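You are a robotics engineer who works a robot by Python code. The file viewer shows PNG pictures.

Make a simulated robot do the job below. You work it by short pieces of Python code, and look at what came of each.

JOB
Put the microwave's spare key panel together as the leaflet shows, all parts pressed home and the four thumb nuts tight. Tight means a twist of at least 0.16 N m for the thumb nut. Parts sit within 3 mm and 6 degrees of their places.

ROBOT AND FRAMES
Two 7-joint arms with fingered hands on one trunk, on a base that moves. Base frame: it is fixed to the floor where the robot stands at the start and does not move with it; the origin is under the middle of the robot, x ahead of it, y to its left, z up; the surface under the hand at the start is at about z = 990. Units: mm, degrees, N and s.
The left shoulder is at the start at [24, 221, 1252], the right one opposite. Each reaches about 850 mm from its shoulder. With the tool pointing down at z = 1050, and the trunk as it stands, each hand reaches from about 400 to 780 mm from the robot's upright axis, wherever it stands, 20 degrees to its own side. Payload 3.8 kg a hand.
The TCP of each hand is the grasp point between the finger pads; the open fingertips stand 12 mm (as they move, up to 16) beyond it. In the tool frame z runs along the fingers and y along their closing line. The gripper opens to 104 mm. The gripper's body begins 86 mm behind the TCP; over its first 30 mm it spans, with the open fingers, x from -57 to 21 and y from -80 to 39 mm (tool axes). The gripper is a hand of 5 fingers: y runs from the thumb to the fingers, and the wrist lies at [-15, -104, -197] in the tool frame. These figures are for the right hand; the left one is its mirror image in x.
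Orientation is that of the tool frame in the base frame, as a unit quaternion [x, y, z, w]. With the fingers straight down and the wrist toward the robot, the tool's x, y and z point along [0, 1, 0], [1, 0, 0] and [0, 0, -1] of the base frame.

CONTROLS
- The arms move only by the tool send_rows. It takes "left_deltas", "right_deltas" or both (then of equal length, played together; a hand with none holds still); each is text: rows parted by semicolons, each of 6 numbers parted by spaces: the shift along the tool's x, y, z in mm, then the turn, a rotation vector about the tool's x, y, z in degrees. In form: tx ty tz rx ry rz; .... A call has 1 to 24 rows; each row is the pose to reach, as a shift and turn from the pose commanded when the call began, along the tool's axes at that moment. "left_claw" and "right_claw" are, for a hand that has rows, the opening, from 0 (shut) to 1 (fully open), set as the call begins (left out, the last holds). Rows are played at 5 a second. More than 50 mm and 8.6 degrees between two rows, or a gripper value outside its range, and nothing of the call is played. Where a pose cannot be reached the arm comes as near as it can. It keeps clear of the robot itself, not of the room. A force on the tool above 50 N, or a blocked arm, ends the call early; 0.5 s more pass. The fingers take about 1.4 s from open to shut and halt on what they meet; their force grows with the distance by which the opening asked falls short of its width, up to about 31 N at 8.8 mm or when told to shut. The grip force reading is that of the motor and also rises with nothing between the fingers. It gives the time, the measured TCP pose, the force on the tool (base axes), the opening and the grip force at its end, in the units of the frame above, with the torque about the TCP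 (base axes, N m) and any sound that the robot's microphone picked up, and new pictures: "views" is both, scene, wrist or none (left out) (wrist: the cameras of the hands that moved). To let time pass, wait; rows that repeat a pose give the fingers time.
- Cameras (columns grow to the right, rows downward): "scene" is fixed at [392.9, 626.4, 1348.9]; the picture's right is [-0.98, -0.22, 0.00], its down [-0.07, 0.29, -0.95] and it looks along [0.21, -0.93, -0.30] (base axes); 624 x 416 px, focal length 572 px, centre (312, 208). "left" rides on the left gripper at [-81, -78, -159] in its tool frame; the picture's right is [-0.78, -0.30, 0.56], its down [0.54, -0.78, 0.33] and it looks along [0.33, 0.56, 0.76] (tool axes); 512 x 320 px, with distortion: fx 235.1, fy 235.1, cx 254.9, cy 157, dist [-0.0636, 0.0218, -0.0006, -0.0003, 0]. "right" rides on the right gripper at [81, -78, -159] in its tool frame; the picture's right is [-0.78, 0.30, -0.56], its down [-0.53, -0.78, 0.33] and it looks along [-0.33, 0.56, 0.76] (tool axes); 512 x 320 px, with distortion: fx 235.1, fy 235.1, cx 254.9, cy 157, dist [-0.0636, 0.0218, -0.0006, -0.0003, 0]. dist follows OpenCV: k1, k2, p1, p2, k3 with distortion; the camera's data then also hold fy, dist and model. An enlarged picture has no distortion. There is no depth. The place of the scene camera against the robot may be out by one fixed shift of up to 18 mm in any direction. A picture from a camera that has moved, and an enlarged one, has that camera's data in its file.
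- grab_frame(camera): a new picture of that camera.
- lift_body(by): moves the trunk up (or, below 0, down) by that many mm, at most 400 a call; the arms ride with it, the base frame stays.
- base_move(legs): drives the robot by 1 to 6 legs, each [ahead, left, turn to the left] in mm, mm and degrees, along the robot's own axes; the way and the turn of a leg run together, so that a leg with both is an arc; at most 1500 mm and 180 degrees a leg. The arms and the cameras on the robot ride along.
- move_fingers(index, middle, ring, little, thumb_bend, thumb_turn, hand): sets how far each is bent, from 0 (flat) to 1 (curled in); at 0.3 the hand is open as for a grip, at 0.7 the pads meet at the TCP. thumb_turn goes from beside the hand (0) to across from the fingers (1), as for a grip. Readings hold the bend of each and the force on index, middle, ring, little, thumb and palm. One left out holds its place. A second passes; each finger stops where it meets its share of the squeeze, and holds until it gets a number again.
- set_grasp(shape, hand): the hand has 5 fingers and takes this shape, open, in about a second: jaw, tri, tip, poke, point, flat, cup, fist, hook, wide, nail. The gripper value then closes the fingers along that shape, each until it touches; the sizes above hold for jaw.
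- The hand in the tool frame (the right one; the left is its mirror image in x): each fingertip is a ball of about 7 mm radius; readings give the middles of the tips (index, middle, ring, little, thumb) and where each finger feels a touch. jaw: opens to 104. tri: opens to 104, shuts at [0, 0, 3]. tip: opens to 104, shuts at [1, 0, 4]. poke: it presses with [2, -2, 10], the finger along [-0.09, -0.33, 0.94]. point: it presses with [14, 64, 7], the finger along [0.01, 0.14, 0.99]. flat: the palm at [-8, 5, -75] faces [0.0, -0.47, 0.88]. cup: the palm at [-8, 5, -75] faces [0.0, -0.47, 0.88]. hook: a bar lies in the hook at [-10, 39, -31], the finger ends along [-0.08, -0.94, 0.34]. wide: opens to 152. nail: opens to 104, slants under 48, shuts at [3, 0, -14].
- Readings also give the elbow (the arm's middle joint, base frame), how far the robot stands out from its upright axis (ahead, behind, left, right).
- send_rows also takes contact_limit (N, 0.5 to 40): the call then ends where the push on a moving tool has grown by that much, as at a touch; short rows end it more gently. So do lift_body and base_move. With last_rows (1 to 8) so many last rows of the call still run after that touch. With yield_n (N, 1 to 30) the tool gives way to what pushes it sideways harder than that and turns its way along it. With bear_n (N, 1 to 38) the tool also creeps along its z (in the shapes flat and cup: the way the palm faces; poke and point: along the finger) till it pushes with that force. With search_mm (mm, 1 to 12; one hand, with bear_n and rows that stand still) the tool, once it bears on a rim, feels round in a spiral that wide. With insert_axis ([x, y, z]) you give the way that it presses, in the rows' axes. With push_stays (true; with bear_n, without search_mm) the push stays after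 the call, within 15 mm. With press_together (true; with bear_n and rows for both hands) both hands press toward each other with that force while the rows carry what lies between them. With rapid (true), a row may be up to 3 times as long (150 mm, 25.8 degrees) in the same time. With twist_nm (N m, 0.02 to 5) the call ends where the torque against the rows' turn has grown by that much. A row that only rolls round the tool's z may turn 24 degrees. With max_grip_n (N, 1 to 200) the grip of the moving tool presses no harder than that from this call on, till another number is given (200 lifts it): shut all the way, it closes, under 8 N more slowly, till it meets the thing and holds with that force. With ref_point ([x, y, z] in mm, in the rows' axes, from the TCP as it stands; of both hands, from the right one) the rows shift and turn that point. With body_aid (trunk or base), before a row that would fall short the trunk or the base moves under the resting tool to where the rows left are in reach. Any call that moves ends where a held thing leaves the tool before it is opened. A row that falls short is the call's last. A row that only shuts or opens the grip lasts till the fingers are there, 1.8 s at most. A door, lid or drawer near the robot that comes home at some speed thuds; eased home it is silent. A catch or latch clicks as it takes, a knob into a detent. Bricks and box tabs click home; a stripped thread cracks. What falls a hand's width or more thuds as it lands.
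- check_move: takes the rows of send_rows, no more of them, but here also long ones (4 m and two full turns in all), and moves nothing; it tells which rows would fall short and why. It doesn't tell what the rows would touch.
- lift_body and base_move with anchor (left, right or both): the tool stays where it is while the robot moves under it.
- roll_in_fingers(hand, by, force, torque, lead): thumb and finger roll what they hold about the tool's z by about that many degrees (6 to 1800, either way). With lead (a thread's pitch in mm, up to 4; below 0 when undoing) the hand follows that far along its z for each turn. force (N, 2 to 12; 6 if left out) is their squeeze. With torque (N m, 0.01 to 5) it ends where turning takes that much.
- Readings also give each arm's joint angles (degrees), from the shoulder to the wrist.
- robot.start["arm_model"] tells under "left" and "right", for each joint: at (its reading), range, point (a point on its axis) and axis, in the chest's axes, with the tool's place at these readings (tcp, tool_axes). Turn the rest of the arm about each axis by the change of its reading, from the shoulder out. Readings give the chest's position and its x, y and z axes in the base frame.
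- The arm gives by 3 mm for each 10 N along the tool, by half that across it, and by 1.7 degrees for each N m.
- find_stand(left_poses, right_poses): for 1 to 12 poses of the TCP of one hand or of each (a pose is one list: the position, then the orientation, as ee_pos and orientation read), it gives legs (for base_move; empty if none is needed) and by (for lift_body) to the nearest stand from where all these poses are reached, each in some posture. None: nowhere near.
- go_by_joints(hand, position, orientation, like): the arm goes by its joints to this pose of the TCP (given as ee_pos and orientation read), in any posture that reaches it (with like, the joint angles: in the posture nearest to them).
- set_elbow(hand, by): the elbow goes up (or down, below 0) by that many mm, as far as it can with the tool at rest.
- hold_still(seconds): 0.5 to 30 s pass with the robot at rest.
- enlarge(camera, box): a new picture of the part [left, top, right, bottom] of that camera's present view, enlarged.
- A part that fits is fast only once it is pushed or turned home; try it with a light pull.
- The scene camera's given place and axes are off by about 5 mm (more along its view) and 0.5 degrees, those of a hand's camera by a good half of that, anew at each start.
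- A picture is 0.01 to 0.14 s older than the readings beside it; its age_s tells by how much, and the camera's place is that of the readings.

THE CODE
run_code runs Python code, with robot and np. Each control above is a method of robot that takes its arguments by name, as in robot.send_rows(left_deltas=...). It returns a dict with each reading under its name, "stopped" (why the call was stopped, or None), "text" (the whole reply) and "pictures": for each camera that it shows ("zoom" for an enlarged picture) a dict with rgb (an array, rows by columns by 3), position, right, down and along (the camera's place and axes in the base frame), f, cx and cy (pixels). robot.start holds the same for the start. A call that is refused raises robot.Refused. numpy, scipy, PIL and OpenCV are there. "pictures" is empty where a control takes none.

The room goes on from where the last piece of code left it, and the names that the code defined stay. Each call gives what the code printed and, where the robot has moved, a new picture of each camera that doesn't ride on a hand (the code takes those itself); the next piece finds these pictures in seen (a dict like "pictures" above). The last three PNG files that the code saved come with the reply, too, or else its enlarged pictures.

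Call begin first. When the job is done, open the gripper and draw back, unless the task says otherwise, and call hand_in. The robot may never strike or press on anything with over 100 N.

Request:
begin()

```text
The code runs in /workdir/runs/start0.
time_s: 0.0
left_ee_pos: [426.8, -68.6, 1247.0]
left_orientation: [0.707, 0.708, 0.0, 0.0]
left_contact_force: [0.5, 0.5, -0.1]
left_moment: [-0.01, 0.04, 0.05]
left_gripper_width: 103.4
left_gripper_force: 0.0
left_shape: jaw
left_bend: [0.3, 0.3, 0.3, 0.3, 0.3, 0.97]
left_finger forces: [0.0, 0.0, 0.0, 0.0, 0.0, 0.0]
left_fingertips: [[-7.0, 57.9, 3.0], [10.4, 59.1, 3.5], [27.5, 59.6, -0.4], [42.5, 57.0, -19.2], [0.1, -59.3, 1.8]]
left_joint angles: [106.7, 12.5, -71.4, 99.3, 69.2, -105.8, 80.3]
left_elbow: [302.0, 255.7, 1335.6]
right_ee_pos: [320.1, -407.7, 1239.8]
right_orientation: [0.707, 0.707, 0.0, 0.0]
right_contact_force: [0.5, -0.4, -0.5]
right_moment: [0.01, -0.02, 0.01]
right_gripper_width: 103.7
right_gripper_force: 0.0
right_shape: jaw
right_bend: [0.3, 0.3, 0.3, 0.3, 0.3, 0.97]
right_finger forces: [0.1, 0.0, 0.0, 0.0, 0.0, 0.0]
right_fingertips: [[6.2, 57.7, 2.5], [-11.2, 59.1, 4.3], [-28.4, 59.4, -0.6], [-42.5, 57.1, -19.0], [0.0, -58.8, 1.8]]
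right_joint angles: [13.7, 65.1, 43.9, 126.3, 80.0, -115.2, 19.5]
right_elbow: [63.3, -495.3, 1152.6]
trunk travel left (down, up): [-325.0, 131.0]
robot x, y, heading: [1.3, -0.9, 0.0]
stands out: [502.0, 331.0, 318.0, 565.0]
chest position: [-15.8, -1.2, 1253.8]
chest axes: [[0.9989, 0.0, -0.0472], [0.0, 1.0, 0.0001], [0.0472, -0.0001, 0.9989]]
at 0 s; pictures: scene
```

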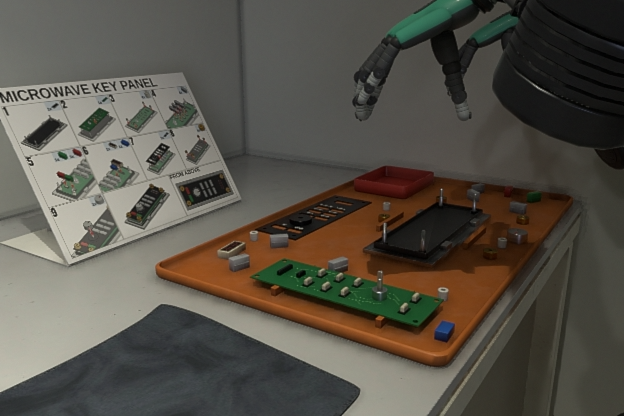

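```python
from PIL import Image
import os
print(os.getcwd())
def save(p,name):
    Image.fromarray(p['rgb']).save(name)
r=robot.enlarge(camera='scene',box=[0,60,250,270])
print(r['text'])
save(r['pictures']['zoom'],'a.png')
print({k:(v if k!='rgb' else v.shape) for k,v in r['pictures']['zoom'].items()})
r=robot.enlarge(camera='scene',box=[150,150,600,380])
save(r['pictures']['zoom'],'b.png')
print(robot.start.keys())
print(robot.start['arm_model'])
```

```text
/workdir/runs/start0
1.98 times; it has an f, cx and cy of its own
{'position': array([ 392.9,  626.4, 1348.9]), 'right': array([-0.9757, -0.2192,  0.    ]), 'down': array([-0.066 ,  0.294 , -0.9535]), 'along': array([ 0.209 , -0.9304, -0.3013]), 'f': 1132.1, 'cx': 618.1, 'cy': 293.2, 'age_s': 0.095, 'rgb': (416, 624, 3)}
dict_keys(['stopped', 'text', 'time_s', 'left_ee_pos', 'left_orientation', 'left_contact_force', 'left_moment', 'left_gripper_width', 'left_gripper_force', 'left_shape', 'left_bend', 'left_finger forces', 'left_fingertips', 'left_joint angles', 'left_elbow', 'right_ee_pos', 'right_orientation', 'right_contact_force', 'right_moment', 'right_gripper_width', 'right_gripper_force', 'right_shape', 'right_bend', 'right_finger forces', 'right_fingertips', 'right_joint angles', 'right_elbow', 'trunk travel left (down, up)', 'robot x, y, heading', 'stands out', 'chest position', 'chest axes', 'pictures', 'arm_model'])
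{'left': {'at': [106.7, 12.5, -71.39, 99.34, 69.23, -105.85, 80.3], 'range': [[-66.0, 170.0], [-23.0, 147.0], [-147.0, 147.0], [2.0, 144.0], [-164.0, 164.0], [-115.0, 115.0], [-172.0, 172.0]], 'point': [[39.8, 152.2, 0.2], [39.8, 221.3, 0.2], [121.7, 240.2, 24.8], [315.9, 257.1, 93.0], [338.6, 159.5, 135.9], [327.8, -52.0, 206.0], [362.9, -52.0, 163.7]], 'axis': [[0.0, -1.0, 0.0001], [-0.2876, 0.0001, 0.9578], [-0.935, -0.2165, -0.2808], [0.3387, -0.3117, -0.8878], [0.0485, 0.9481, -0.3143], [-0.7585, -0.1698, -0.6292], [-0.6384, -0.0001, 0.7697]], 'slides': [False, False, False, False, False, False, False], 'tcp': [441.4, -67.0, 13.9], 'tool_axes': [[-0.0011, 1.0, -0.0007], [0.9989, 0.0011, 0.0466], [0.0466, -0.0006, -0.9989]]}, 'right': {'at': [13.73, 65.13, 43.87, 126.32, 80.03, -115.17, 19.54], 'range': [[-66.0, 170.0], [-23.0, 147.0], [-147.0, 147.0], [2.0, 144.0], [-164.0, 164.0], [-115.0, 115.0], [-172.0, 172.0]], 'point': [[39.8, -151.9, 0.3], [39.8, -220.9, 0.3], [48.5, -300.4, -35.5], [85.2, -494.5, -95.8], [137.7, -489.5, -0.4], [223.5, -422.0, 194.1], [258.6, -422.0, 151.8]], 'axis': [[0.0, -1.0, 0.0001], [-0.9714, 0.0, -0.2374], [0.0998, -0.9073, -0.4084], [-0.8285, -0.3031, 0.4709], [0.3849, 0.3027, 0.8719], [0.2573, -0.9424, 0.2136], [0.6386, -0.0001, -0.7695]], 'slides': [False, False, False, False, False, False, False], 'tcp': [337.1, -407.0, 2.0], 'tool_axes': [[0.0001, 1.0, 0.0], [0.9989, -0.0001, 0.0469], [0.0469, 0.0, -0.9989]]}}
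at 0 s; pictures: a.png, b.png
```

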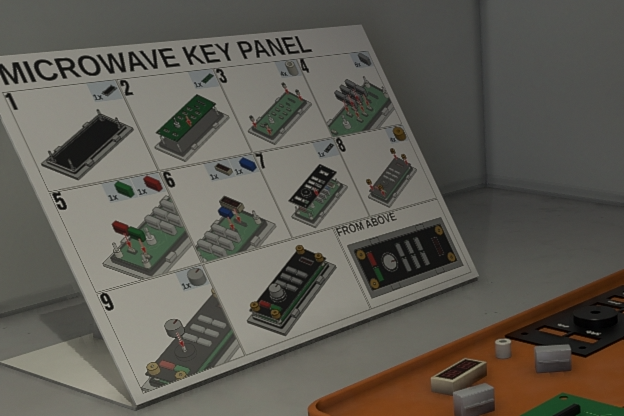

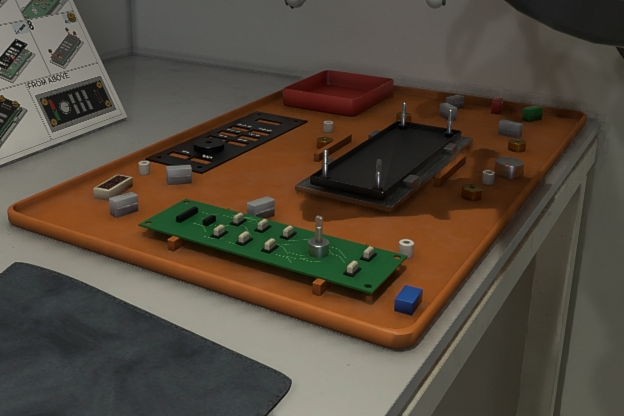

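```python
def zoom(cam,box):
    r=robot.enlarge(camera=cam,box=list(box))
    return r['pictures']['zoom']
def mosaic(ims,name,cols=2):
    h=max(i.shape[0] for i in ims); w=max(i.shape[1] for i in ims)
    rows=(len(ims)+cols-1)//cols
    M=np.zeros((rows*h,cols*w,3),np.uint8)
    for k,i in enumerate(ims):
        M[(k//cols)*h:(k//cols)*h+i.shape[0],(k%cols)*w:(k%cols)*w+i.shape[1]]=i
    Image.fromarray(M).save(name)
boxes=[[0,90,104,160],[55,87,159,157],[105,85,209,155],[20,140,124,210],[70,130,174,200],[125,120,229,190],[40,190,144,260],[95,175,199,245],[145,155,249,225]]
ims=[zoom('scene',b)['rgb'] for b in boxes]
mosaic(ims[:4],'a.png');mosaic(ims[4:8],'b.png');mosaic(ims[8:],'c.png',1)
```

```text
at 0 s; pictures: a.png, b.png, c.png
```

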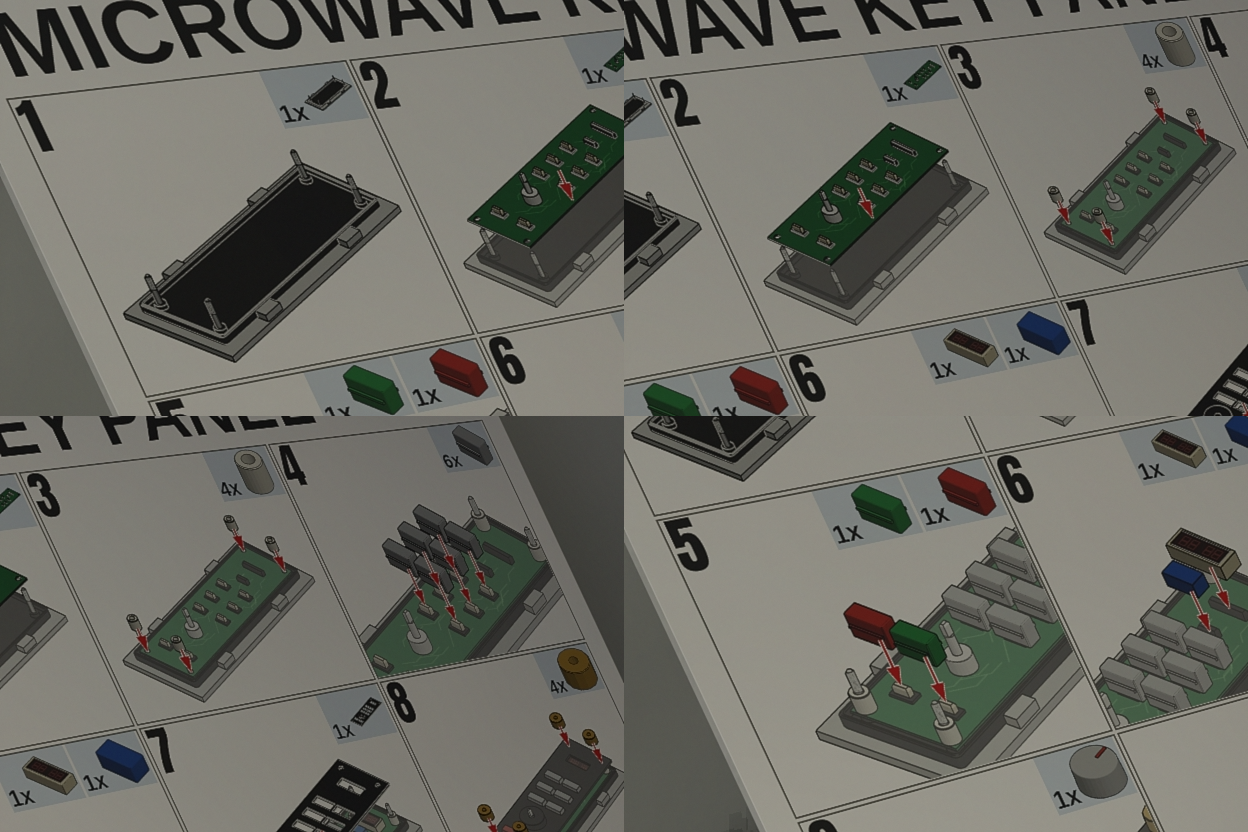

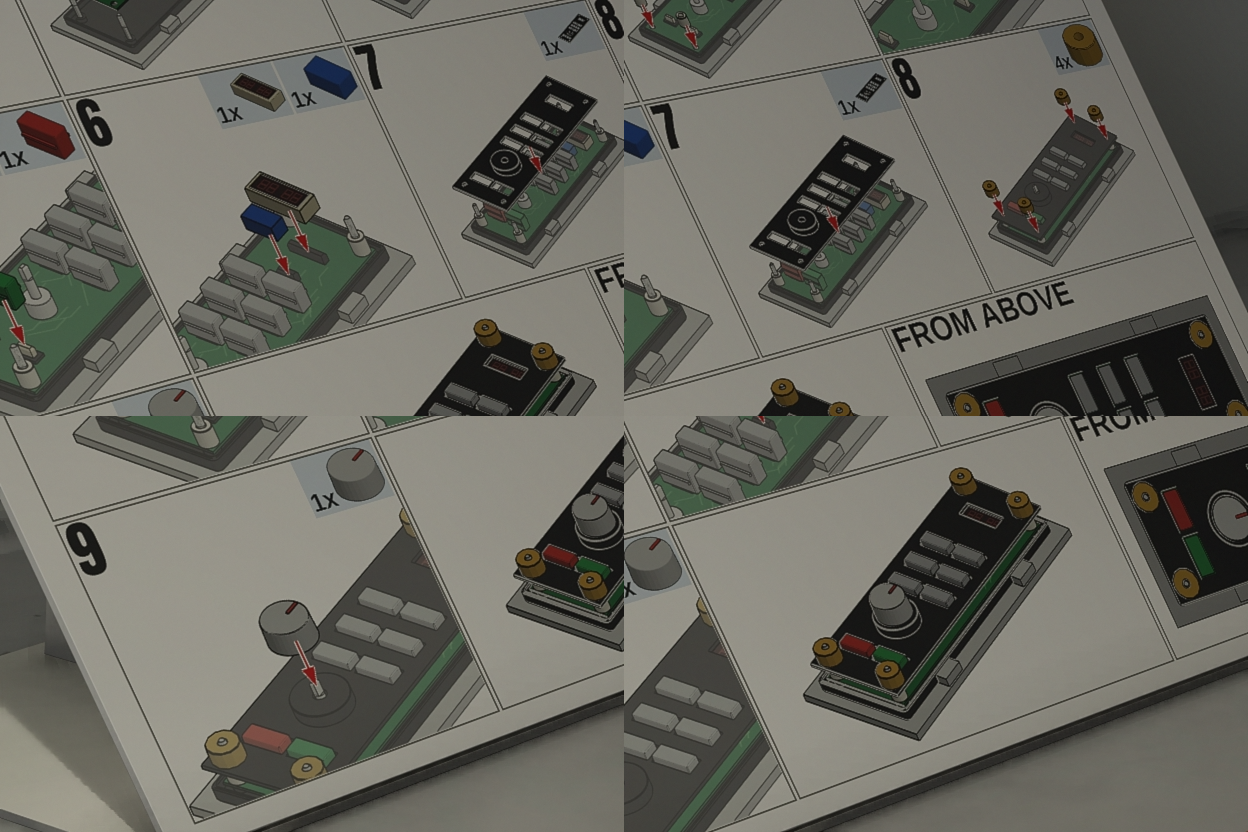

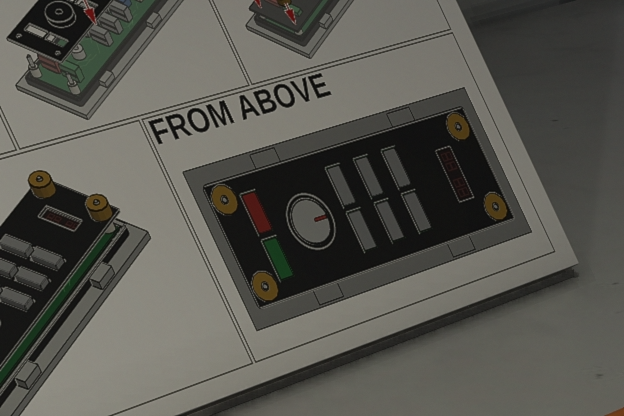

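```python
pl=robot.grab_frame(camera='left')['pictures']['left']; pr=robot.grab_frame(camera='right')['pictures']['right']
print({k:(v if k!='rgb' else v.shape) for k,v in pl.items()})
print({k:(v if k!='rgb' else v.shape) for k,v in pr.items()})
import cv2
up=lambda im,s=2: cv2.resize(im,None,fx=s,fy=s,interpolation=cv2.INTER_CUBIC)
mosaic([up(pl['rgb']),up(pr['rgb'])],'a.png',1)
boxes=[[210,200,366,304],[330,160,486,264],[440,170,596,274],[330,240,486,344]]
mosaic([zoom('scene',b)['rgb'] for b in boxes],'b.png')
```

```text
{'position': array([ 347.4, -148.6, 1406.3]), 'right': array([-0.2953, -0.777 , -0.556 ]), 'down': array([-0.7786,  0.533 , -0.3313]), 'along': array([ 0.5538,  0.3349, -0.7624]), 'f': 235.1, 'cx': 254.9, 'cy': 157.0, 'fy': 235.1, 'dist': array([-0.0636,  0.0218, -0.0006, -0.0003,  0.    ]), 'model': 'radial', 'age_s': 0.03, 'rgb': (320, 512, 3)}
{'position': array([ 241.6, -326.2, 1399.5]), 'right': array([ 0.296 , -0.7762,  0.5567]), 'down': array([-0.7766, -0.5349, -0.3327]), 'along': array([ 0.556 , -0.3338, -0.7612]), 'f': 235.1, 'cx': 254.9, 'cy': 157.0, 'fy': 235.1, 'dist': array([-0.0636,  0.0218, -0.0006, -0.0003,  0.    ]), 'model': 'radial', 'age_s': 0.05, 'rgb': (320, 512, 3)}
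at 0 s; pictures: a.png, b.png
```

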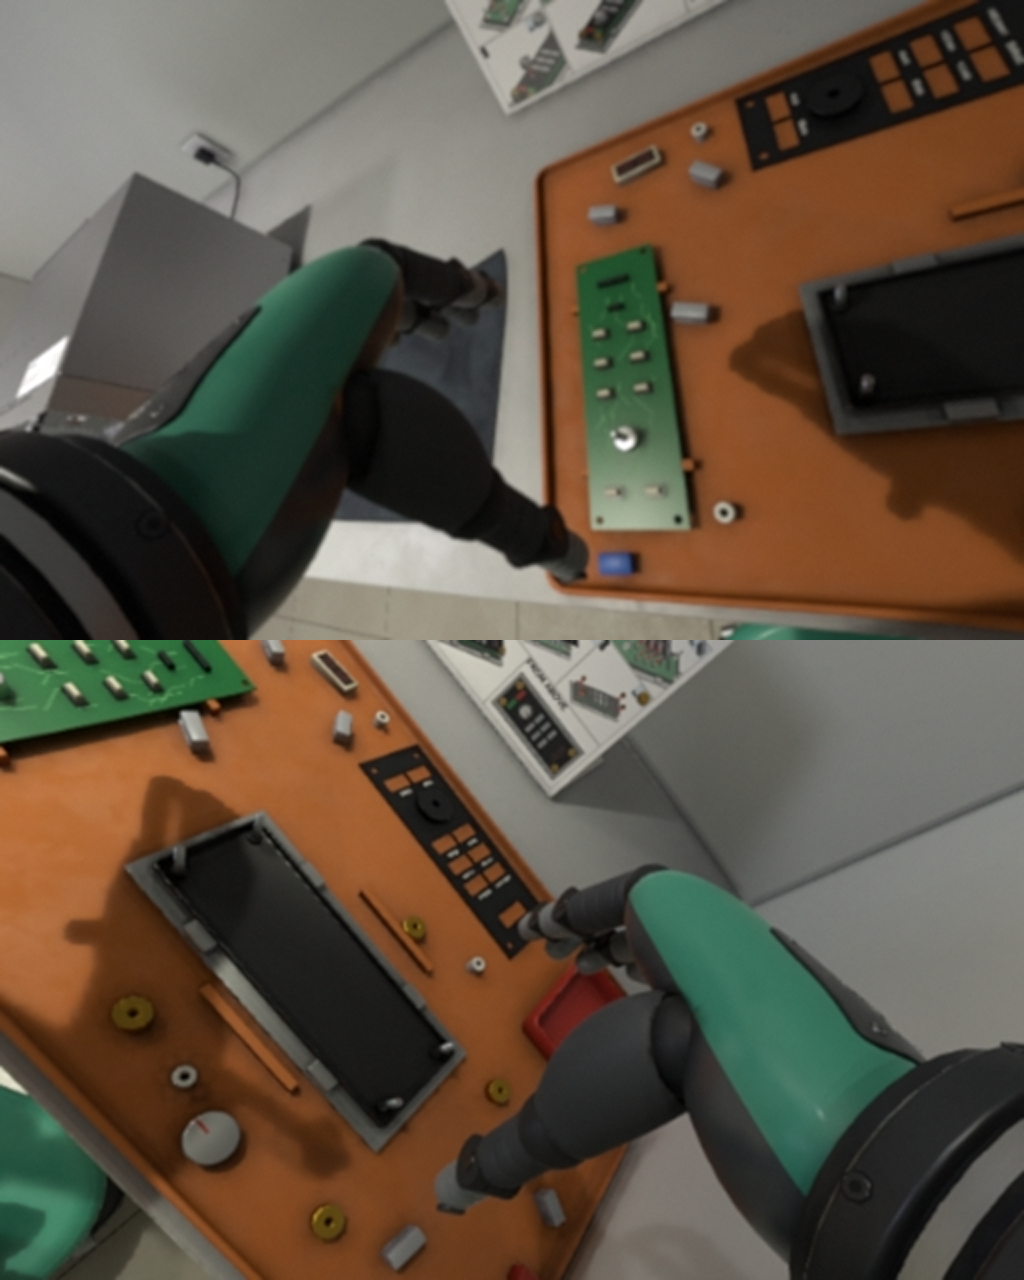

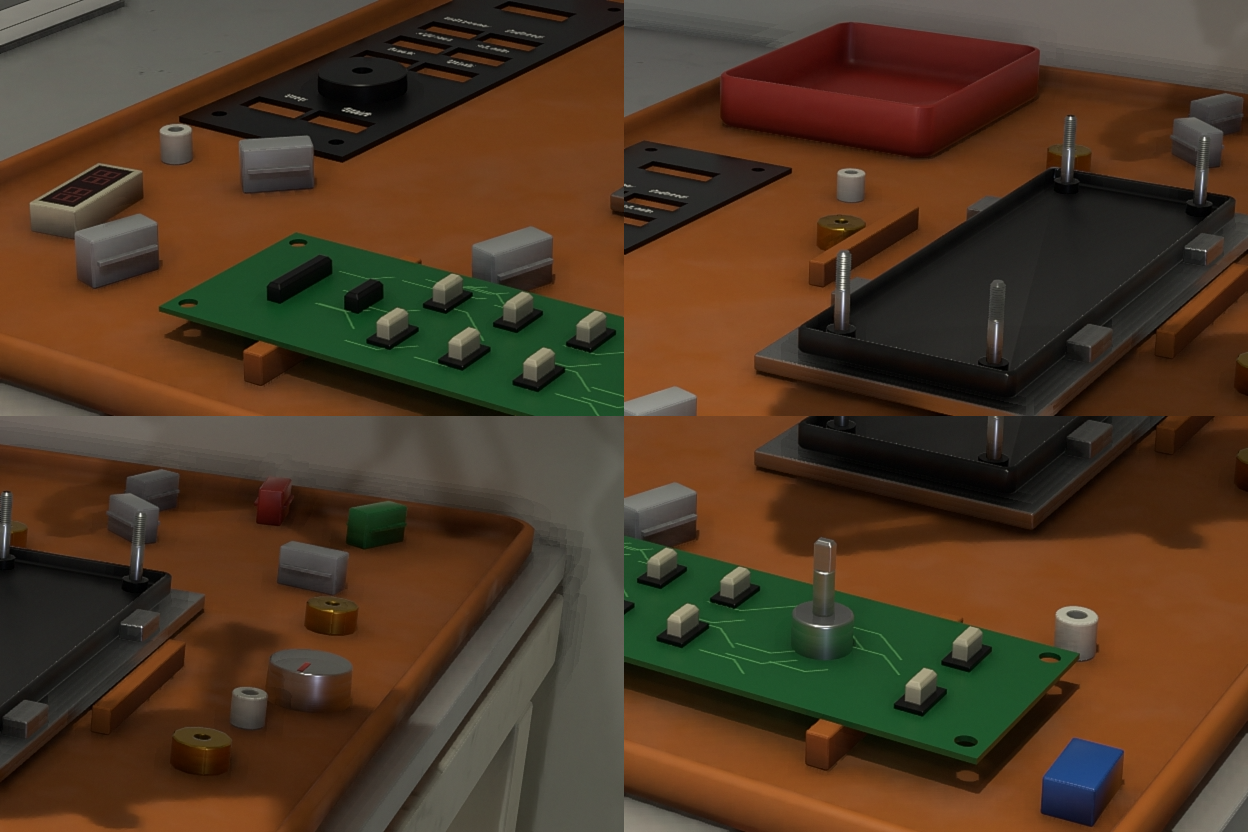

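```python
import time
lib=r'''
import numpy as np, cv2
from PIL import Image
from scipy.spatial.transform import Rotation as Rot
np.set_printoptions(precision=2,suppress=True,linewidth=160)
def camR(p):
    R=np.array([p['right'],p['down'],p['along']],float).T
    u,s,vt=np.linalg.svd(R); return u@vt
def camK(p): return np.array([[p['f'],0,p['cx']],[0,p.get('fy',p['f']) or p['f'],p['cy']],[0,0,1.]])
def camD(p):
    d=p.get('dist',None)
    return np.zeros(5) if d is None else np.array(d,float)
def ray(p,uv):
    n=cv2.undistortPoints(np.array([[uv]],float),camK(p),camD(p))[0,0]
    d=camR(p)@np.array([n[0],n[1],1.]); return d/np.linalg.norm(d)
def onz(p,uv,z):
    d=ray(p,uv); o=np.array(p['position'],float); return o+d*(z-o[2])/d[2]
def proj(p,P):
    P=np.atleast_2d(np.array(P,float))
    C=(P-np.array(p['position']))@camR(p)
    x=C[:,0]/C[:,2]; y=C[:,1]/C[:,2]
    k1,k2,p1,p2,k3=camD(p); r2=x*x+y*y
    g=1+k1*r2+k2*r2*r2+k3*r2**3
    xd=x*g+2*p1*x*y+p2*(r2+2*x*x); yd=y*g+p1*(r2+2*y*y)+2*p2*x*y
    K=camK(p)
    return np.stack([K[0,0]*xd+K[0,2],K[1,1]*yd+K[1,2]],1)
def tri(obs):
    A=np.zeros((3,3));b=np.zeros(3)
    for p,uv in obs:
        d=ray(p,uv);M=np.eye(3)-np.outer(d,d);A+=M;b+=M@np.array(p['position'])
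    X=np.linalg.solve(A,b)
    res=[np.linalg.norm(np.cross(X-np.array(p['position']),ray(p,uv))) for p,uv in obs]
    return X,np.array(res)
def ortho(p,z,xr,yr,s=2.0,grid=50,gain=1.0):
    # picture: up=+x, left=+y
    xs=np.arange(xr[1],xr[0],-1/s); ys=np.arange(yr[1],yr[0],-1/s)
    Y,X=np.meshgrid(ys,xs)
    uv=proj(p,np.stack([X.ravel(),Y.ravel(),np.full(X.size,z)],1)).astype(np.float32)
    im=cv2.remap(p['rgb'],uv[:,0].reshape(X.shape),uv[:,1].reshape(X.shape),cv2.INTER_CUBIC)
    if gain!=1: im=(255*(im/255.)**(1/gain)).astype(np.uint8)
    im=np.ascontiguousarray(im)
    if grid:
        ov=im.copy()
        for x in np.arange(np.ceil(xr[0]/grid)*grid,xr[1],grid):
            r=int(round((xr[1]-x)*s)); cv2.line(ov,(0,r),(im.shape[1],r),(0,255,255),1); cv2.putText(im,'%g'%x,(2,r-2),0,0.4,(255,255,0),1);cv2.putText(ov,'%g'%x,(2,r-2),0,0.4,(255,255,0),1)
        for y in np.arange(np.ceil(yr[0]/grid)*grid,yr[1],grid):
            c=int(round((yr[1]-y)*s)); cv2.line(ov,(c,0),(c,im.shape[0]),(0,255,255),1); cv2.putText(im,'%g'%y,(c+2,10),0,0.4,(255,255,0),1);cv2.putText(ov,'%g'%y,(c+2,10),0,0.4,(255,255,0),1)
        im=cv2.addWeighted(im,0.7,ov,0.3,0)
    return im
def sv(im,name): Image.fromarray(im).save(name)
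def gam(im,g=1.5): return (255*(im/255.)**(1/g)).astype(np.uint8)
'''
open('lib.py','w').write(lib); exec(lib)
a=ortho(pl,990,(280,720),(-600,150),1.6);b=ortho(pr,990,(280,720),(-600,150),1.6)
mosaic([a,b],'a.png',1)
ps=robot.grab_frame(camera='scene')['pictures']['scene']
sv(ortho(ps,990,(280,720),(-600,150),1.6),'b.png')
```

```text
at 0 s; pictures: a.png, b.png
```

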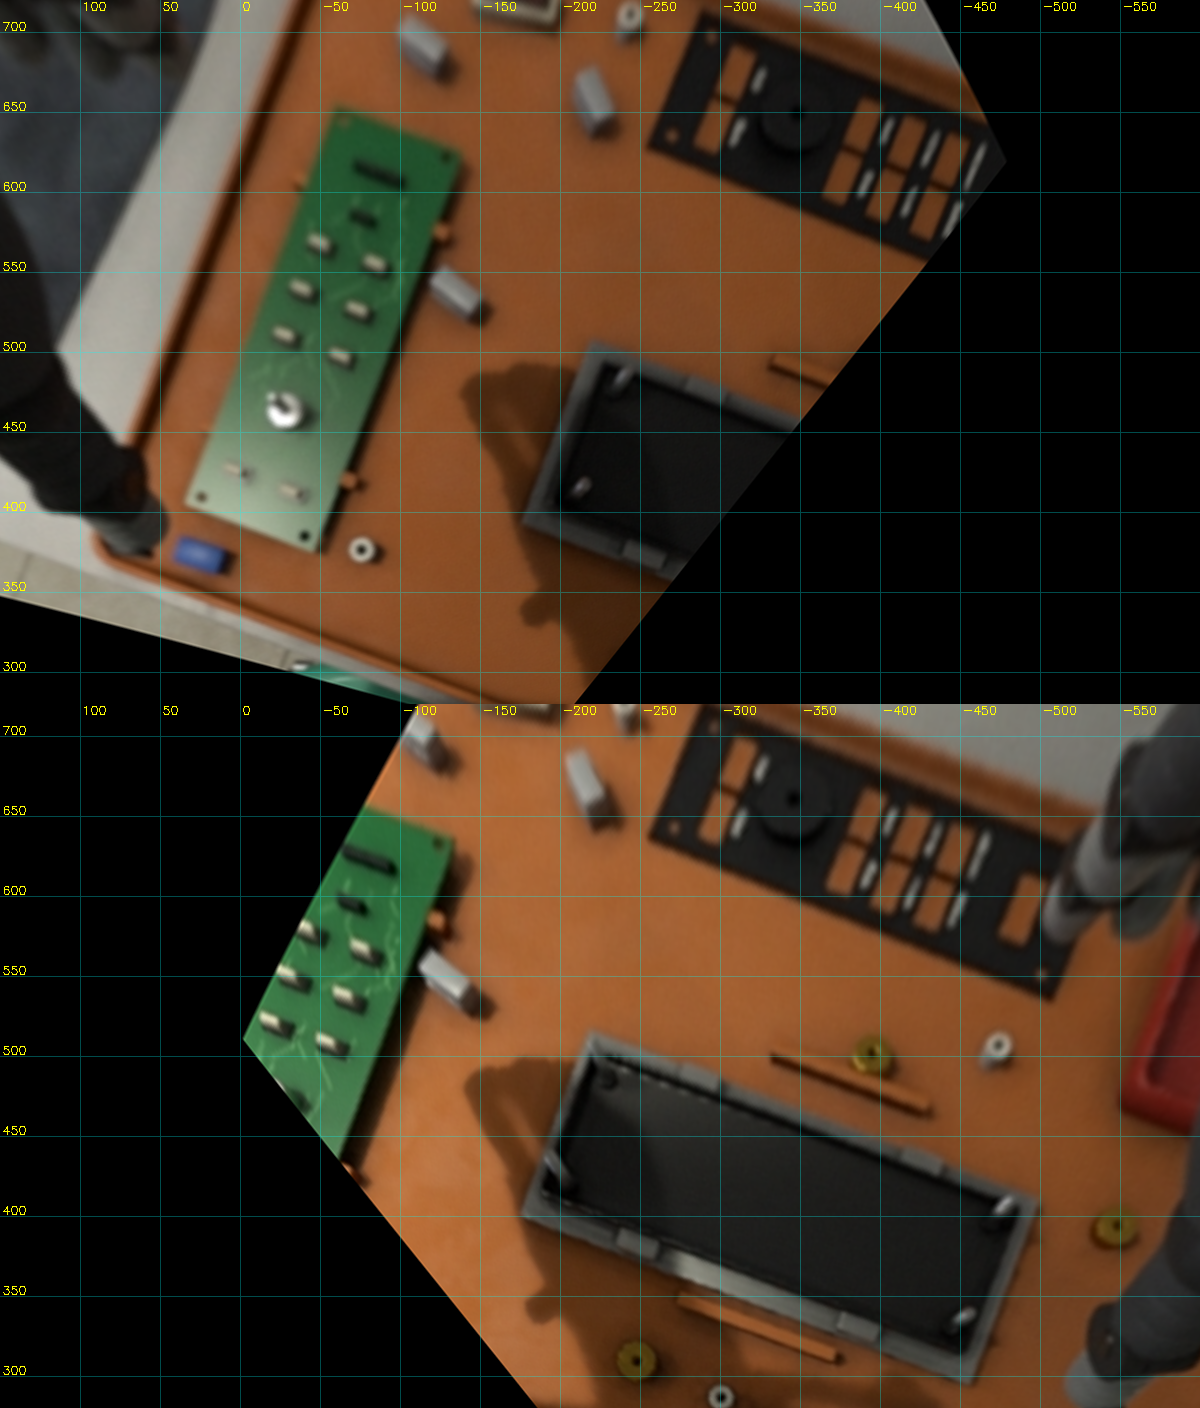

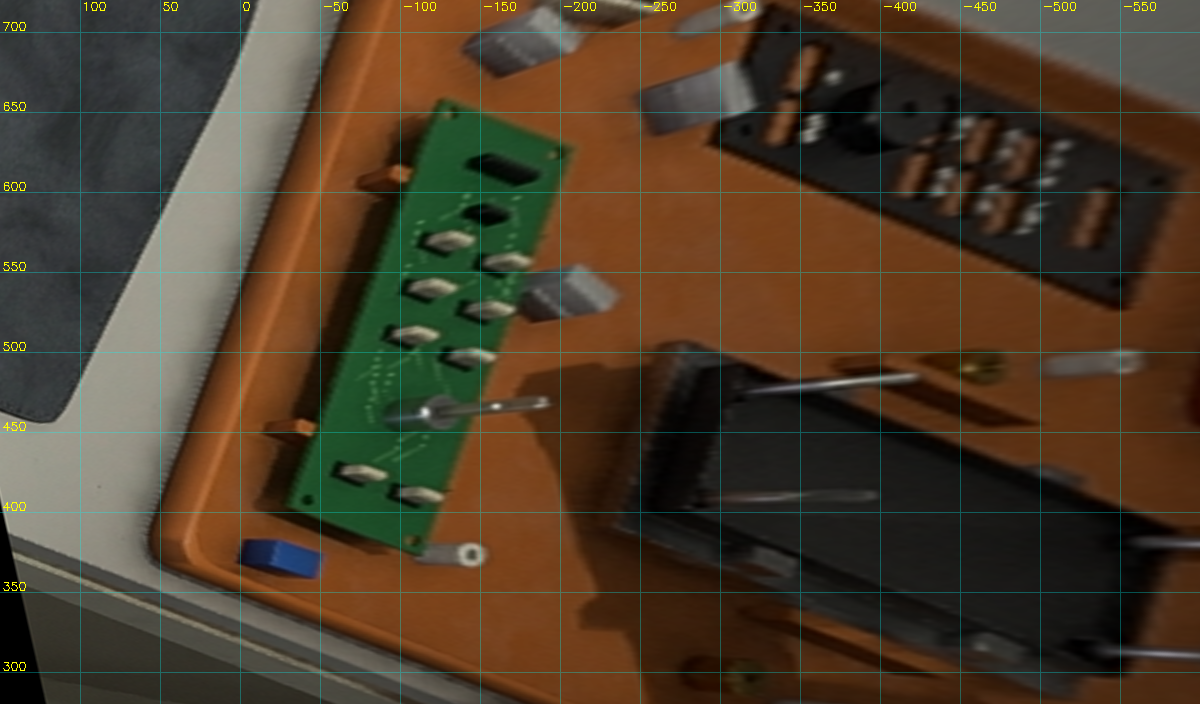

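```python
# heights by triangulation: face plate hole (left cam, right cam, scene)
print(tri([(pl,(764/2,156/2)),(pr,(375/2,(770-640)/2))]))
print(tri([(pl,(764/2,156/2)),(pr,(375/2,(770-640)/2)),(ps,(210+338/4,200+143/4))]))
print('pcb hole',tri([(pl,(644/2,252/2)),(pr,(245/2,(683-640)/2)),(ps,(210+298/4,200+243/4))]))
for n,uv in dict(corner=(245,153),tfr=(585,203),tfront=(440,416),wallL=(0,220),leaf1=(68,265),leaf2=(241,200),tray1=(157,268),tray2=(447,362),tray3=(573,198)).items():
    print(n,onz(ps,uv,1000))
print(robot.start['text'])
```

```text
(array([ 635.83, -271.35,  993.47]), array([4.12, 4.12]))
(array([ 626.21, -270.57, 1005.06]), array([5.21, 4.74, 1.17]))
pcb hole (array([ 605.37, -134.12, 1015.79]), array([4.86, 4.03, 1.41]))
corner [ 941.95 -927.04 1000.  ]
tfr [  87.43 -609.3  1000.  ]
tfront [ 374.84  156.91 1000.  ]
wallL [1196.72 -247.18 1000.  ]
leaf1 [ 937.71  -84.29 1000.  ]
leaf2 [ 794.12 -472.84 1000.  ]
tray1 [ 798.54 -103.75 1000.  ]
tray2 [ 368.36   62.1  1000.  ]
tray3 [ 104.3  -643.03 1000.  ]
time_s: 0.0
left_ee_pos: [426.8, -68.6, 1247.0]
left_orientation: [0.707, 0.708, 0.0, 0.0]
left_contact_force: [0.5, 0.5, -0.1]
left_moment: [-0.01, 0.04, 0.05]
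left_gripper_width: 103.4
left_gripper_force: 0.0
left_shape: jaw
left_bend: [0.3, 0.3, 0.3, 0.3, 0.3, 0.97]
left_finger forces: [0.0, 0.0, 0.0, 0.0, 0.0, 0.0]
left_fingertips: [[-7.0, 57.9, 3.0], [10.4, 59.1, 3.5], [27.5, 59.6, -0.4], [42.5, 57.0, -19.2], [0.1, -59.3, 1.8]]
left_joint angles: [106.7, 12.5, -71.4, 99.3, 69.2, -105.8, 80.3]
left_elbow: [302.0, 255.7, 1335.6]
right_ee_pos: [320.1, -407.7, 1239.8]
right_orientation: [0.707, 0.707, 0.0, 0.0]
right_contact_force: [0.5, -0.4, -0.5]
right_moment: [0.01, -0.02, 0.01]
right_gripper_width: 103.7
right_gripper_force: 0.0
right_shape: jaw
right_bend: [0.3, 0.3, 0.3, 0.3, 0.3, 0.97]
right_finger forces: [0.1, 0.0, 0.0, 0.0, 0.0, 0.0]
right_fingertips: [[6.2, 57.7, 2.5], [-11.2, 59.1, 4.3], [-28.4, 59.4, -0.6], [-42.5, 57.1, -19.0], [0.0, -58.8, 1.8]]
right_joint angles: [13.7, 65.1, 43.9, 126.3, 80.0, -115.2, 19.5]
right_elbow: [63.3, -495.3, 1152.6]
trunk travel left (down, up): [-325.0, 131.0]
robot x, y, heading: [1.3, -0.9, 0.0]
stands out: [502.0, 331.0, 318.0, 565.0]
chest position: [-15.8, -1.2, 1253.8]
chest axes: [[0.9989, 0.0, -0.0472], [0.0, 1.0, 0.0001], [0.0472, -0.0001, 0.9989]]
at 0 s; pictures: none, as the robot has not moved
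```

```python
TH=-20.7
RW=Rot.from_euler('z',TH,degrees=True).as_matrix()   # W -> base
def toW(P): return np.array(P,float)@RW
def toB(P): return np.array(P,float)@RW.T
def pW(p):
    q=dict(p)
    for k in ('position','right','down','along'): q[k]=toW(p[k])
    return q
X,res=tri([(pr,(755/2,(905-640)/2)),(ps,(245,153))]);print(toW(X),res)
for uv in [(625/2,(733-640)/2),(755/2,(905-640)/2)]: print(toW(onz(pr,uv,995)))
for uv in [(245,153),(300,160),(360,167),(585,203),(440,416)]: print(toW(onz(ps,uv,995)))
sv(gam(zoom('scene',[400,100,624,416])['rgb'],1.8),'a.png')
sv(gam(up(ps['rgb']),1.8),'b.png')
sv(gam(up(pr['rgb']),1.5),'c.png')
```

```text
[1224.9  -547.49 1004.24] [9.19 9.19]
[1241.89 -132.92  995.  ]
[1268.92 -561.14  995.  ]
[1224.05 -552.29  995.  ]
[1035.3  -564.58  995.  ]
[ 854.37 -582.95  995.  ]
[ 299.33 -557.17  995.  ]
[297.32 272.89 995.  ]
at 0 s; pictures: a.png, b.png, c.png
```

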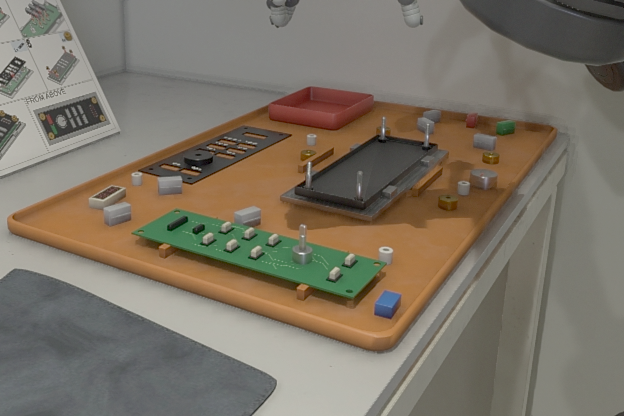

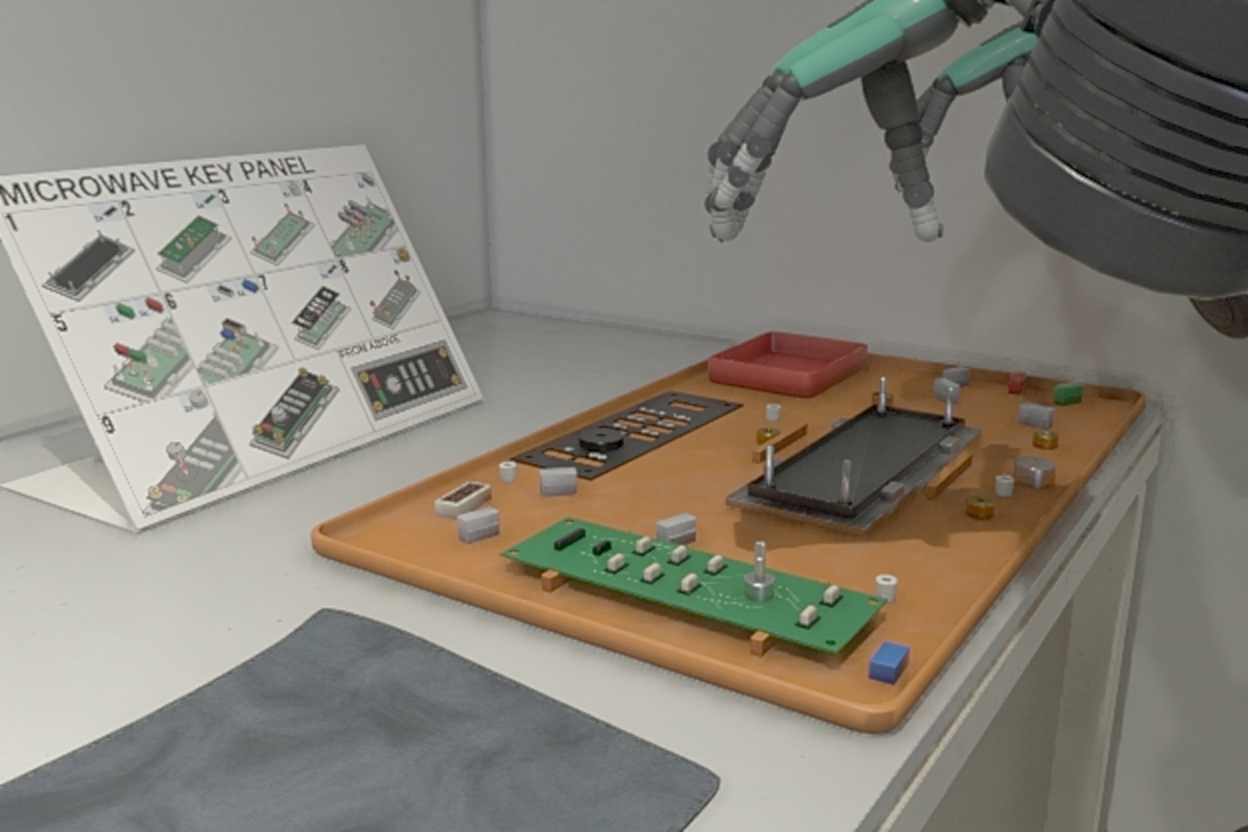

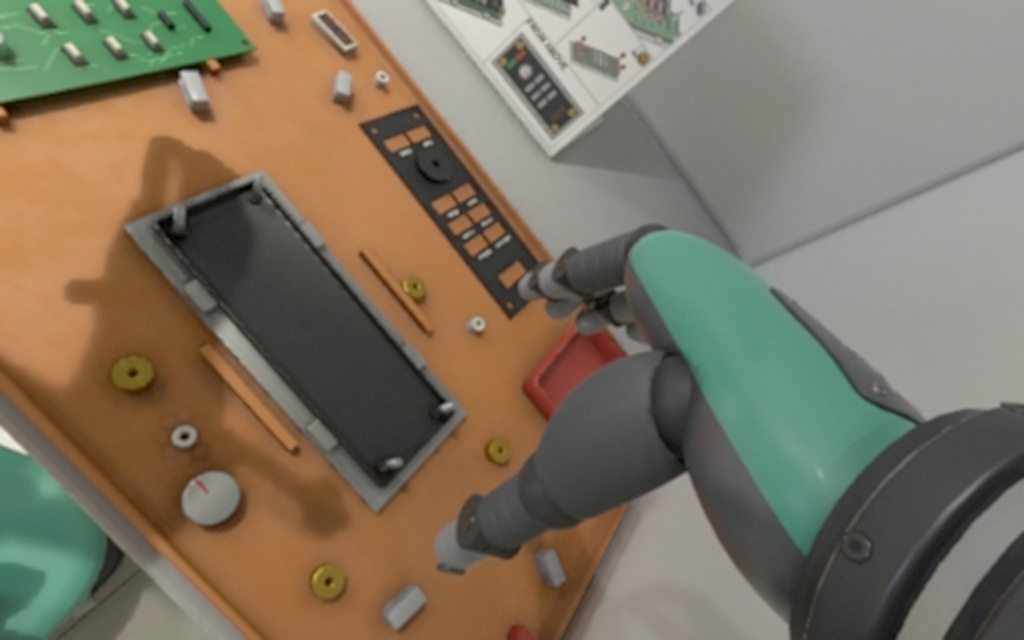

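```python
lib2=r'''
TH=-20.7
RW=Rot.from_euler('z',TH,degrees=True).as_matrix()   # W -> base
def toW(P): return np.array(P,float)@RW
def toB(P): return np.array(P,float)@RW.T
def pW(p):
    q=dict(p)
    for k in ('position','right','down','along'): q[k]=toW(p[k])
    return q
R0=np.array([[0,1,0],[1,0,0],[0,0,-1.]]).T
def Rz(a): return Rot.from_euler('z',a,degrees=True).as_matrix()
def Ry(a): return Rot.from_euler('y',a,degrees=True).as_matrix()
def Rx(a): return Rot.from_euler('x',a,degrees=True).as_matrix()
def Rdown(yaw): return Rz(yaw)@R0
AM=robot.start['arm_model']
def fk(h,q):
    m=AM[h]; R=np.eye(3); t=np.zeros(3); pts=[]
    for i in range(7):
        p=np.array(m['point'][i]); a=np.array(m['axis'][i]); a=a/np.linalg.norm(a)
        pts.append(R@p+t)
        Ri=Rot.from_rotvec(a*np.radians(q[i]-m['at'][i])).as_matrix()
        t=R@(p-Ri@p)+t; R=R@Ri
    return R@np.array(m['tcp'])+t, R@np.array(m['tool_axes']).T, np.array(pts)
'''
open('lib2.py','w').write(lib2); exec(lib2)
for h in ('left','right'):
    P=np.array(AM[h]['point']); print(h,np.linalg.norm(P[3]-P[1]),np.linalg.norm(P[5]-P[3]))
from scipy.optimize import least_squares
def ik(h,P,R,q0,w=0.02):
    rg=np.array(AM[h]['range'])
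    def f(q):
        p,r,_=fk(h,q); return np.r_[p-P,200*Rot.from_matrix(r@R.T).as_rotvec(),w*(q-q0)]
    s=least_squares(f,np.clip(q0,rg[:,0]+3,rg[:,1]-3),bounds=(rg[:,0]+2,rg[:,1]-2),max_nfev=60)
    return s.x,np.linalg.norm(s.fun[:6])
q0=np.array(AM['right']['at'])
for pos in [(500,0,-220),(550,-150,-220),(550,-300,-220),(650,-150,-220),(550,150,-220)]:
    print(pos)
    for yaw in range(-90,181,30):
        best=None
        for qq in [q0,np.array([40,30,20,90,60,-80,0.]),np.array([60,30,-40,90,100,-80,yaw])]:
            q,e=ik('right',np.array(pos,float),Rdown(yaw),qq)
            if best is None or e<best[1]-0.5: best=(q,e)
        print('  ',yaw,best[0].round(),round(best[1],1),fk('right',best[0])[2][3].round())
```

```text
left 293.4700836541946 329.3226685182786
right 293.5188750319134 329.27974429047407
(500, 0, -220)
   -90 [  98.   -2. -105.   66.   88. -113.  155.] 0.0 [ 329. -180.   32.]
   -60 [  90.    7.  -94.   85.   64. -113.  133.] 0.0 [ 333. -230.   -2.]
   -30 [  69.   15.  -72.  100.   33. -113.   96.] 0.1 [ 313. -269.  -97.]
   0 [  41.    9.  -44.  108.   10. -105.   46.] 0.0 [ 248. -247. -205.]
   30 [ 41.  16. -40. 109.  30. -92.  21.] 0.0 [ 245. -283. -200.]
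   60 [ 40.  13. -31. 101.  48. -92. -14.] 0.0 [ 246. -271. -202.]
   90 [ 48.  12. -33.  87.  67. -96. -43.] 0.0 [ 272. -268. -173.]
   120 [  54.    1.  -27.   69.   66. -113.  -74.] 0.0 [ 292. -214. -150.]
   150 [  72.    4.  -56.   50.   92. -113. -102.] 0.1 [ 324. -216.  -72.]
   180 [  92.   -6. -105.   32.  127. -113. -139.] 0.4 [ 327. -162.    4.]
(550, -150, -220)
   -90 [  94.   20. -100.   76.   73. -113.  142.] 0.0 [ 323. -295.   15.]
   -60 [  78.   30.  -79.   93.   46. -113.  113.] 0.1 [ 303. -340.  -50.]
   -30 [  42.   19.  -34.  104.    6. -110.   58.] 0.0 [ 245. -301. -194.]
   0 [ 37.  24. -27. 109.  22. -96.  32.] 0.0 [ 223. -329. -202.]
   30 [ 36.  27. -22. 104.  43. -89.   2.] 0.1 [ 219. -346. -196.]
   60 [ 43.  30. -24.  92.  64. -89. -29.] 0.1 [ 237. -355. -171.]
   90 [  50.   21.  -21.   76.   71. -103.  -61.] 0.0 [ 270. -318. -154.]
   120 [  64.   19.  -34.   56.   80. -113.  -90.] 0.1 [ 303. -300. -103.]
   150 [  86.   15.  -83.   35.  112. -113. -124.] 0.2 [ 329. -270.  -19.]
   180 [  99.   -0. -145.   26.  154. -113. -164.] 2.6 [ 332. -203.   24.]
(550, -300, -220)
   -90 [  86.   43.  -89.   85.   59. -113.  127.] 0.1 [ 274. -397.  -14.]
   -60 [  51.   42.  -44.  100.   24. -113.   86.] 0.1 [ 233. -402. -126.]
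   -30 [  33.   35.  -18.  108.   17. -101.   47.] 0.0 [ 195. -382. -189.]
   0 [ 28.  39. -10. 107.  36. -89.  18.] 0.0 [ 174. -402. -188.]
   30 [ 30.  39.  -6.  98.  56. -87. -16.] 0.0 [ 181. -402. -182.]
   60 [ 39.  34.  -5.  83.  67. -98. -48.] 0.0 [ 216. -384. -169.]
   90 [  52.   29.   -9.   64.   68. -113.  -79.] 0.0 [ 259. -360. -137.]
   120 [  74.   35.  -53.   43.   96. -113. -108.] 0.1 [ 288. -369.  -54.]
   150 [  96.   21. -130.   25.  146. -113. -150.] 1.2 [ 321. -305.   13.]
   180 [ 100.   22. -127.   37.  128. -113. -170.] 8.8 [ 319. -307.   31.]
(650, -150, -220)
   -90 [  79.  -10.  -35.   21.   -3. -108.  104.] 0.2 [ 323. -152.  -32.]
   -60 [  61.    3.  -36.   60.   -4. -108.   78.] 0.0 [ 308. -217. -119.]
   -30 [ 53.  10. -33.  76.   4. -97.  52.] 0.0 [ 288. -258. -153.]
   0 [ 49.  15. -27.  81.  19. -86.  23.] 0.0 [ 274. -284. -166.]
   30 [ 51.  16. -21.  75.  38. -82. -11.] 0.0 [ 277. -292. -158.]
   60 [ 59.  13. -17.  58.  51. -89. -47.] 0.0 [ 299. -277. -125.]
   90 [ 82.   5. -17.  12.  54. -93. -89.] 2.5 [ 333. -237.  -13.]
   120 [  85.    6.  -57.   11.   91.  -99. -113.] 35.9 [ 333. -228.   -7.]
   150 [  86.    3.  -57.   11.   80. -109. -139.] 59.3 [ 333. -209.   -3.]
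   180 [  88.   -1.  -77.   11.   84. -113. -167.] 67.2 [ 331. -186.   -1.]
(550, 150, -220)
   -90 [  89.  -21.  -90.   40.   68. -109.  146.] 58.1 [302. -89.  -6.]
   -60 [  87.  -21.  -90.   45.   56. -104.  121.] 27.4 [302. -89. -12.]
   -30 [  69.  -21.  -62.   53.   14. -103.   85.] 0.1 [290. -92. -81.]
   0 [ 55. -16. -49.  71.   4. -94.  51.] 0.0 [ 275. -120. -143.]
   30 [ 57.  -6. -51.  76.  26. -82.  27.] 0.0 [ 292. -168. -140.]
   60 [ 58.  -6. -45.  69.  45. -77. -10.] 0.1 [ 296. -172. -134.]
   90 [ 62. -17. -28.  49.  48. -87. -51.] 0.0 [ 296. -125. -106.]
   120 [ 84. -21. -61.  12.  95. -87. -89.] 14.1 [303. -92. -12.]
   150 [  88.  -21.  -86.   14.  118.  -94. -113.] 47.5 [302. -89.  -7.]
   180 [  89.  -21.  -89.   19.  113. -102. -136.] 71.9 [302. -89.  -3.]
at 0 s; pictures: none, as the robot has not moved
```

```python
lib3=r'''
S={}
def upd(r):
    for k,v in r.items():
        if k not in('pictures',): S[k]=v
    return r
def pose(h):
    return toW(S[h+'_ee_pos']), RW.T@Rot.from_quat(S[h+'_orientation']).as_matrix()
def yawof(R):
    y=R[:,1]; return np.degrees(np.arctan2(y[1],y[0]))
def st(h='right',full=False):
    p,R=pose(h)
    s='%s t=%.0f p=%s yaw=%.1f z=%s F=%s M=%s w=%.1f g=%.1f elb=%s stop=%s'%(h[0],S['time_s'],p,yawof(R),np.round(R[:,2]*57.3,1),toW(S[h+'_contact_force']),toW(S[h+'_moment']),S[h+'_gripper_width'],S[h+'_gripper_force'],toW(S[h+'_elbow']).round(),S['stopped'])
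    if full: s+='\n   q=%s ff=%s tips=%s'%(S[h+'_joint angles'],S[h+'_finger forces'],S[h+'_fingertips'])
    print(s)
    extra=[l for l in S['text'].split('\n') if not any(l.startswith(k) for k in ('time_s','left_','right_','trunk travel','robot x','stands out','chest '))]
    if extra: print('   |',' | '.join(extra))
def mkrows(h,wps,step=30,astep=6,p0=None,R0_=None):
    if p0 is None: p0,R0_=pose(h)
    rows=[]; pc,Rc=p0,R0_
    for P,R in wps:
        P=pc if P is None else np.array(P,float); R=Rc if R is None else R
        rv=Rot.from_matrix(Rc.T@R).as_rotvec()
        n=max(1,int(np.ceil(max(np.linalg.norm(P-pc)/step,np.degrees(np.linalg.norm(rv))/astep)-1e-6)))
        for i in range(1,n+1):
            p=pc+(P-pc)*i/n; r=Rc@Rot.from_rotvec(rv*i/n).as_matrix()
            rows.append((p,r))
        pc,Rc=P,R
    return rows
def rowtxt(h,rows):
    p0,R0_=pose(h)
    return '; '.join(' '.join('%.3f'%x for x in np.r_[R0_.T@(p-p0),np.degrees(Rot.from_matrix(R0_.T@r).as_rotvec())]) for p,r in rows)
def send(h,rows,claw=None,**kw):
    a={h+'_deltas':rowtxt(h,rows)}
    if claw is not None: a[h+'_claw']=float(claw)
    a.update(kw)
    return upd(robot.send_rows(**a))
def go(h,P=None,R=None,step=30,astep=6,claw=None,hold=0,via=(),chunk=24,quiet=False,**kw):
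    if R is not None and np.isscalar(R): R=Rdown(R)
    rows=mkrows(h,list(via)+[(P,R)],step,astep); rows+=[rows[-1]]*hold
    while rows:
        r=send(h,rows[:chunk],claw,**kw); rows=rows[chunk:]; claw=None
        if r['stopped']: break
    if not quiet or r['stopped']: st(h)
    return r
def chk(h,P,R=None):
    if R is not None and np.isscalar(R): R=Rdown(R)
    rows=mkrows(h,[(P,R)],150,25)
    return robot.check_move(**{h+'_deltas':rowtxt(h,rows)})['text']
def grab(c): return pW(robot.grab_frame(camera=c)['pictures'][c])
def zoomW(c,box): return pW(robot.enlarge(camera=c,box=[int(round(b)) for b in box])['pictures']['zoom'])
'''
open('lib3.py','w').write(lib3); exec(lib3)
upd(robot.start); print(S['left_orientation'],S['left_ee_pos'])
st('left');st('right')
print(chk('left',toW([430,250,1230]),20))
r=go('left',toW([430,250,1230]),20)
print(r['text'])
```

```text
[0.707, 0.708, 0.0, 0.0] [426.8, -68.6, 1247.0]
l t=0 p=[ 423.5    86.69 1247.  ] yaw=20.8 z=[  0.    0.  -57.3] F=[ 0.29  0.64 -0.1 ] M=[-0.02  0.03  0.05] w=103.4 g=0.0 elb=[ 192.  346. 1336.] stop=None
r t=0 p=[ 443.55 -268.23 1239.8 ] yaw=20.7 z=[  0.    0.  -57.3] F=[ 0.61 -0.2  -0.5 ] M=[ 0.02 -0.02  0.01] w=103.7 g=0.0 elb=[ 234. -441. 1153.] stop=None
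every row is in reach
left fingertips at the last pose, as now bent (base frame): [[487.0, 245.0, 1227.0], [488.0, 262.0, 1226.0], [489.0, 279.0, 1230.0], [486.0, 294.0, 1249.0], [370.0, 252.0, 1228.0]]
l t=3 p=[ 312.16  387.56 1227.7 ] yaw=20.1 z=[  0.3  -0.2 -57.3] F=[-0.27 -0.42  0.3 ] M=[ 0.01  0.03 -0.01] w=103.4 g=0.1 elb=[ -51.  510. 1283.] stop=None
   | left joints allow a turn about the tool's z of: [160.0, -140.0]
time_s: 2.8
left_ee_pos: [429.0, 252.2, 1227.7]
left_orientation: [0.711, 0.704, -0.001, 0.003]
left_contact_force: [-0.4, -0.3, 0.3]
left_moment: [0.02, 0.02, -0.01]
left_gripper_width: 103.4
left_gripper_force: 0.1
left_shape: jaw
left_bend: [0.3, 0.3, 0.3, 0.3, 0.3, 0.97]
left_finger forces: [0.0, 0.0, 0.0, 0.0, 0.0, 0.1]
left_fingertips: [[-7.0, 57.9, 3.0], [10.4, 59.1, 3.5], [27.5, 59.6, -0.4], [42.5, 57.0, -19.2], [0.1, -59.3, 1.8]]
left_joint angles: [101.8, 73.0, -67.2, 122.8, 81.5, -90.4, 47.8]
left_elbow: [132.2, 495.0, 1283.1]
right_ee_pos: [320.1, -407.4, 1239.7]
right_orientation: [0.707, 0.707, 0.0, 0.0]
right_contact_force: [-0.5, -0.6, -0.1]
right_moment: [-0.01, 0.01, -0.02]
right_gripper_width: 103.7
right_gripper_force: 0.0
right_shape: jaw
right_bend: [0.3, 0.3, 0.3, 0.3, 0.3, 0.97]
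right_finger forces: [0.0, 0.0, 0.0, 0.0, 0.0, 0.1]
right_fingertips: [[6.2, 57.7, 2.5], [-11.2, 59.1, 4.3], [-28.4, 59.4, -0.6], [-42.5, 57.1, -19.0], [0.0, -58.8, 1.8]]
right_joint angles: [13.8, 65.2, 43.8, 126.2, 80.1, -115.2, 19.6]
right_elbow: [66.0, -495.8, 1154.5]
left joints allow a turn about the tool's z of: [160.0, -140.0]
trunk travel left (down, up): [-325.0, 131.0]
robot x, y, heading: [1.3, -0.9, 0.0]
stands out: [505.0, 331.0, 564.0, 565.0]
chest position: [-16.7, 0.0, 1252.7]
chest axes: [[0.9989, -0.0001, -0.0475], [0.0001, 1.0, -0.0002], [0.0475, 0.0002, 0.9989]]
at 3 s; pictures: scene
```

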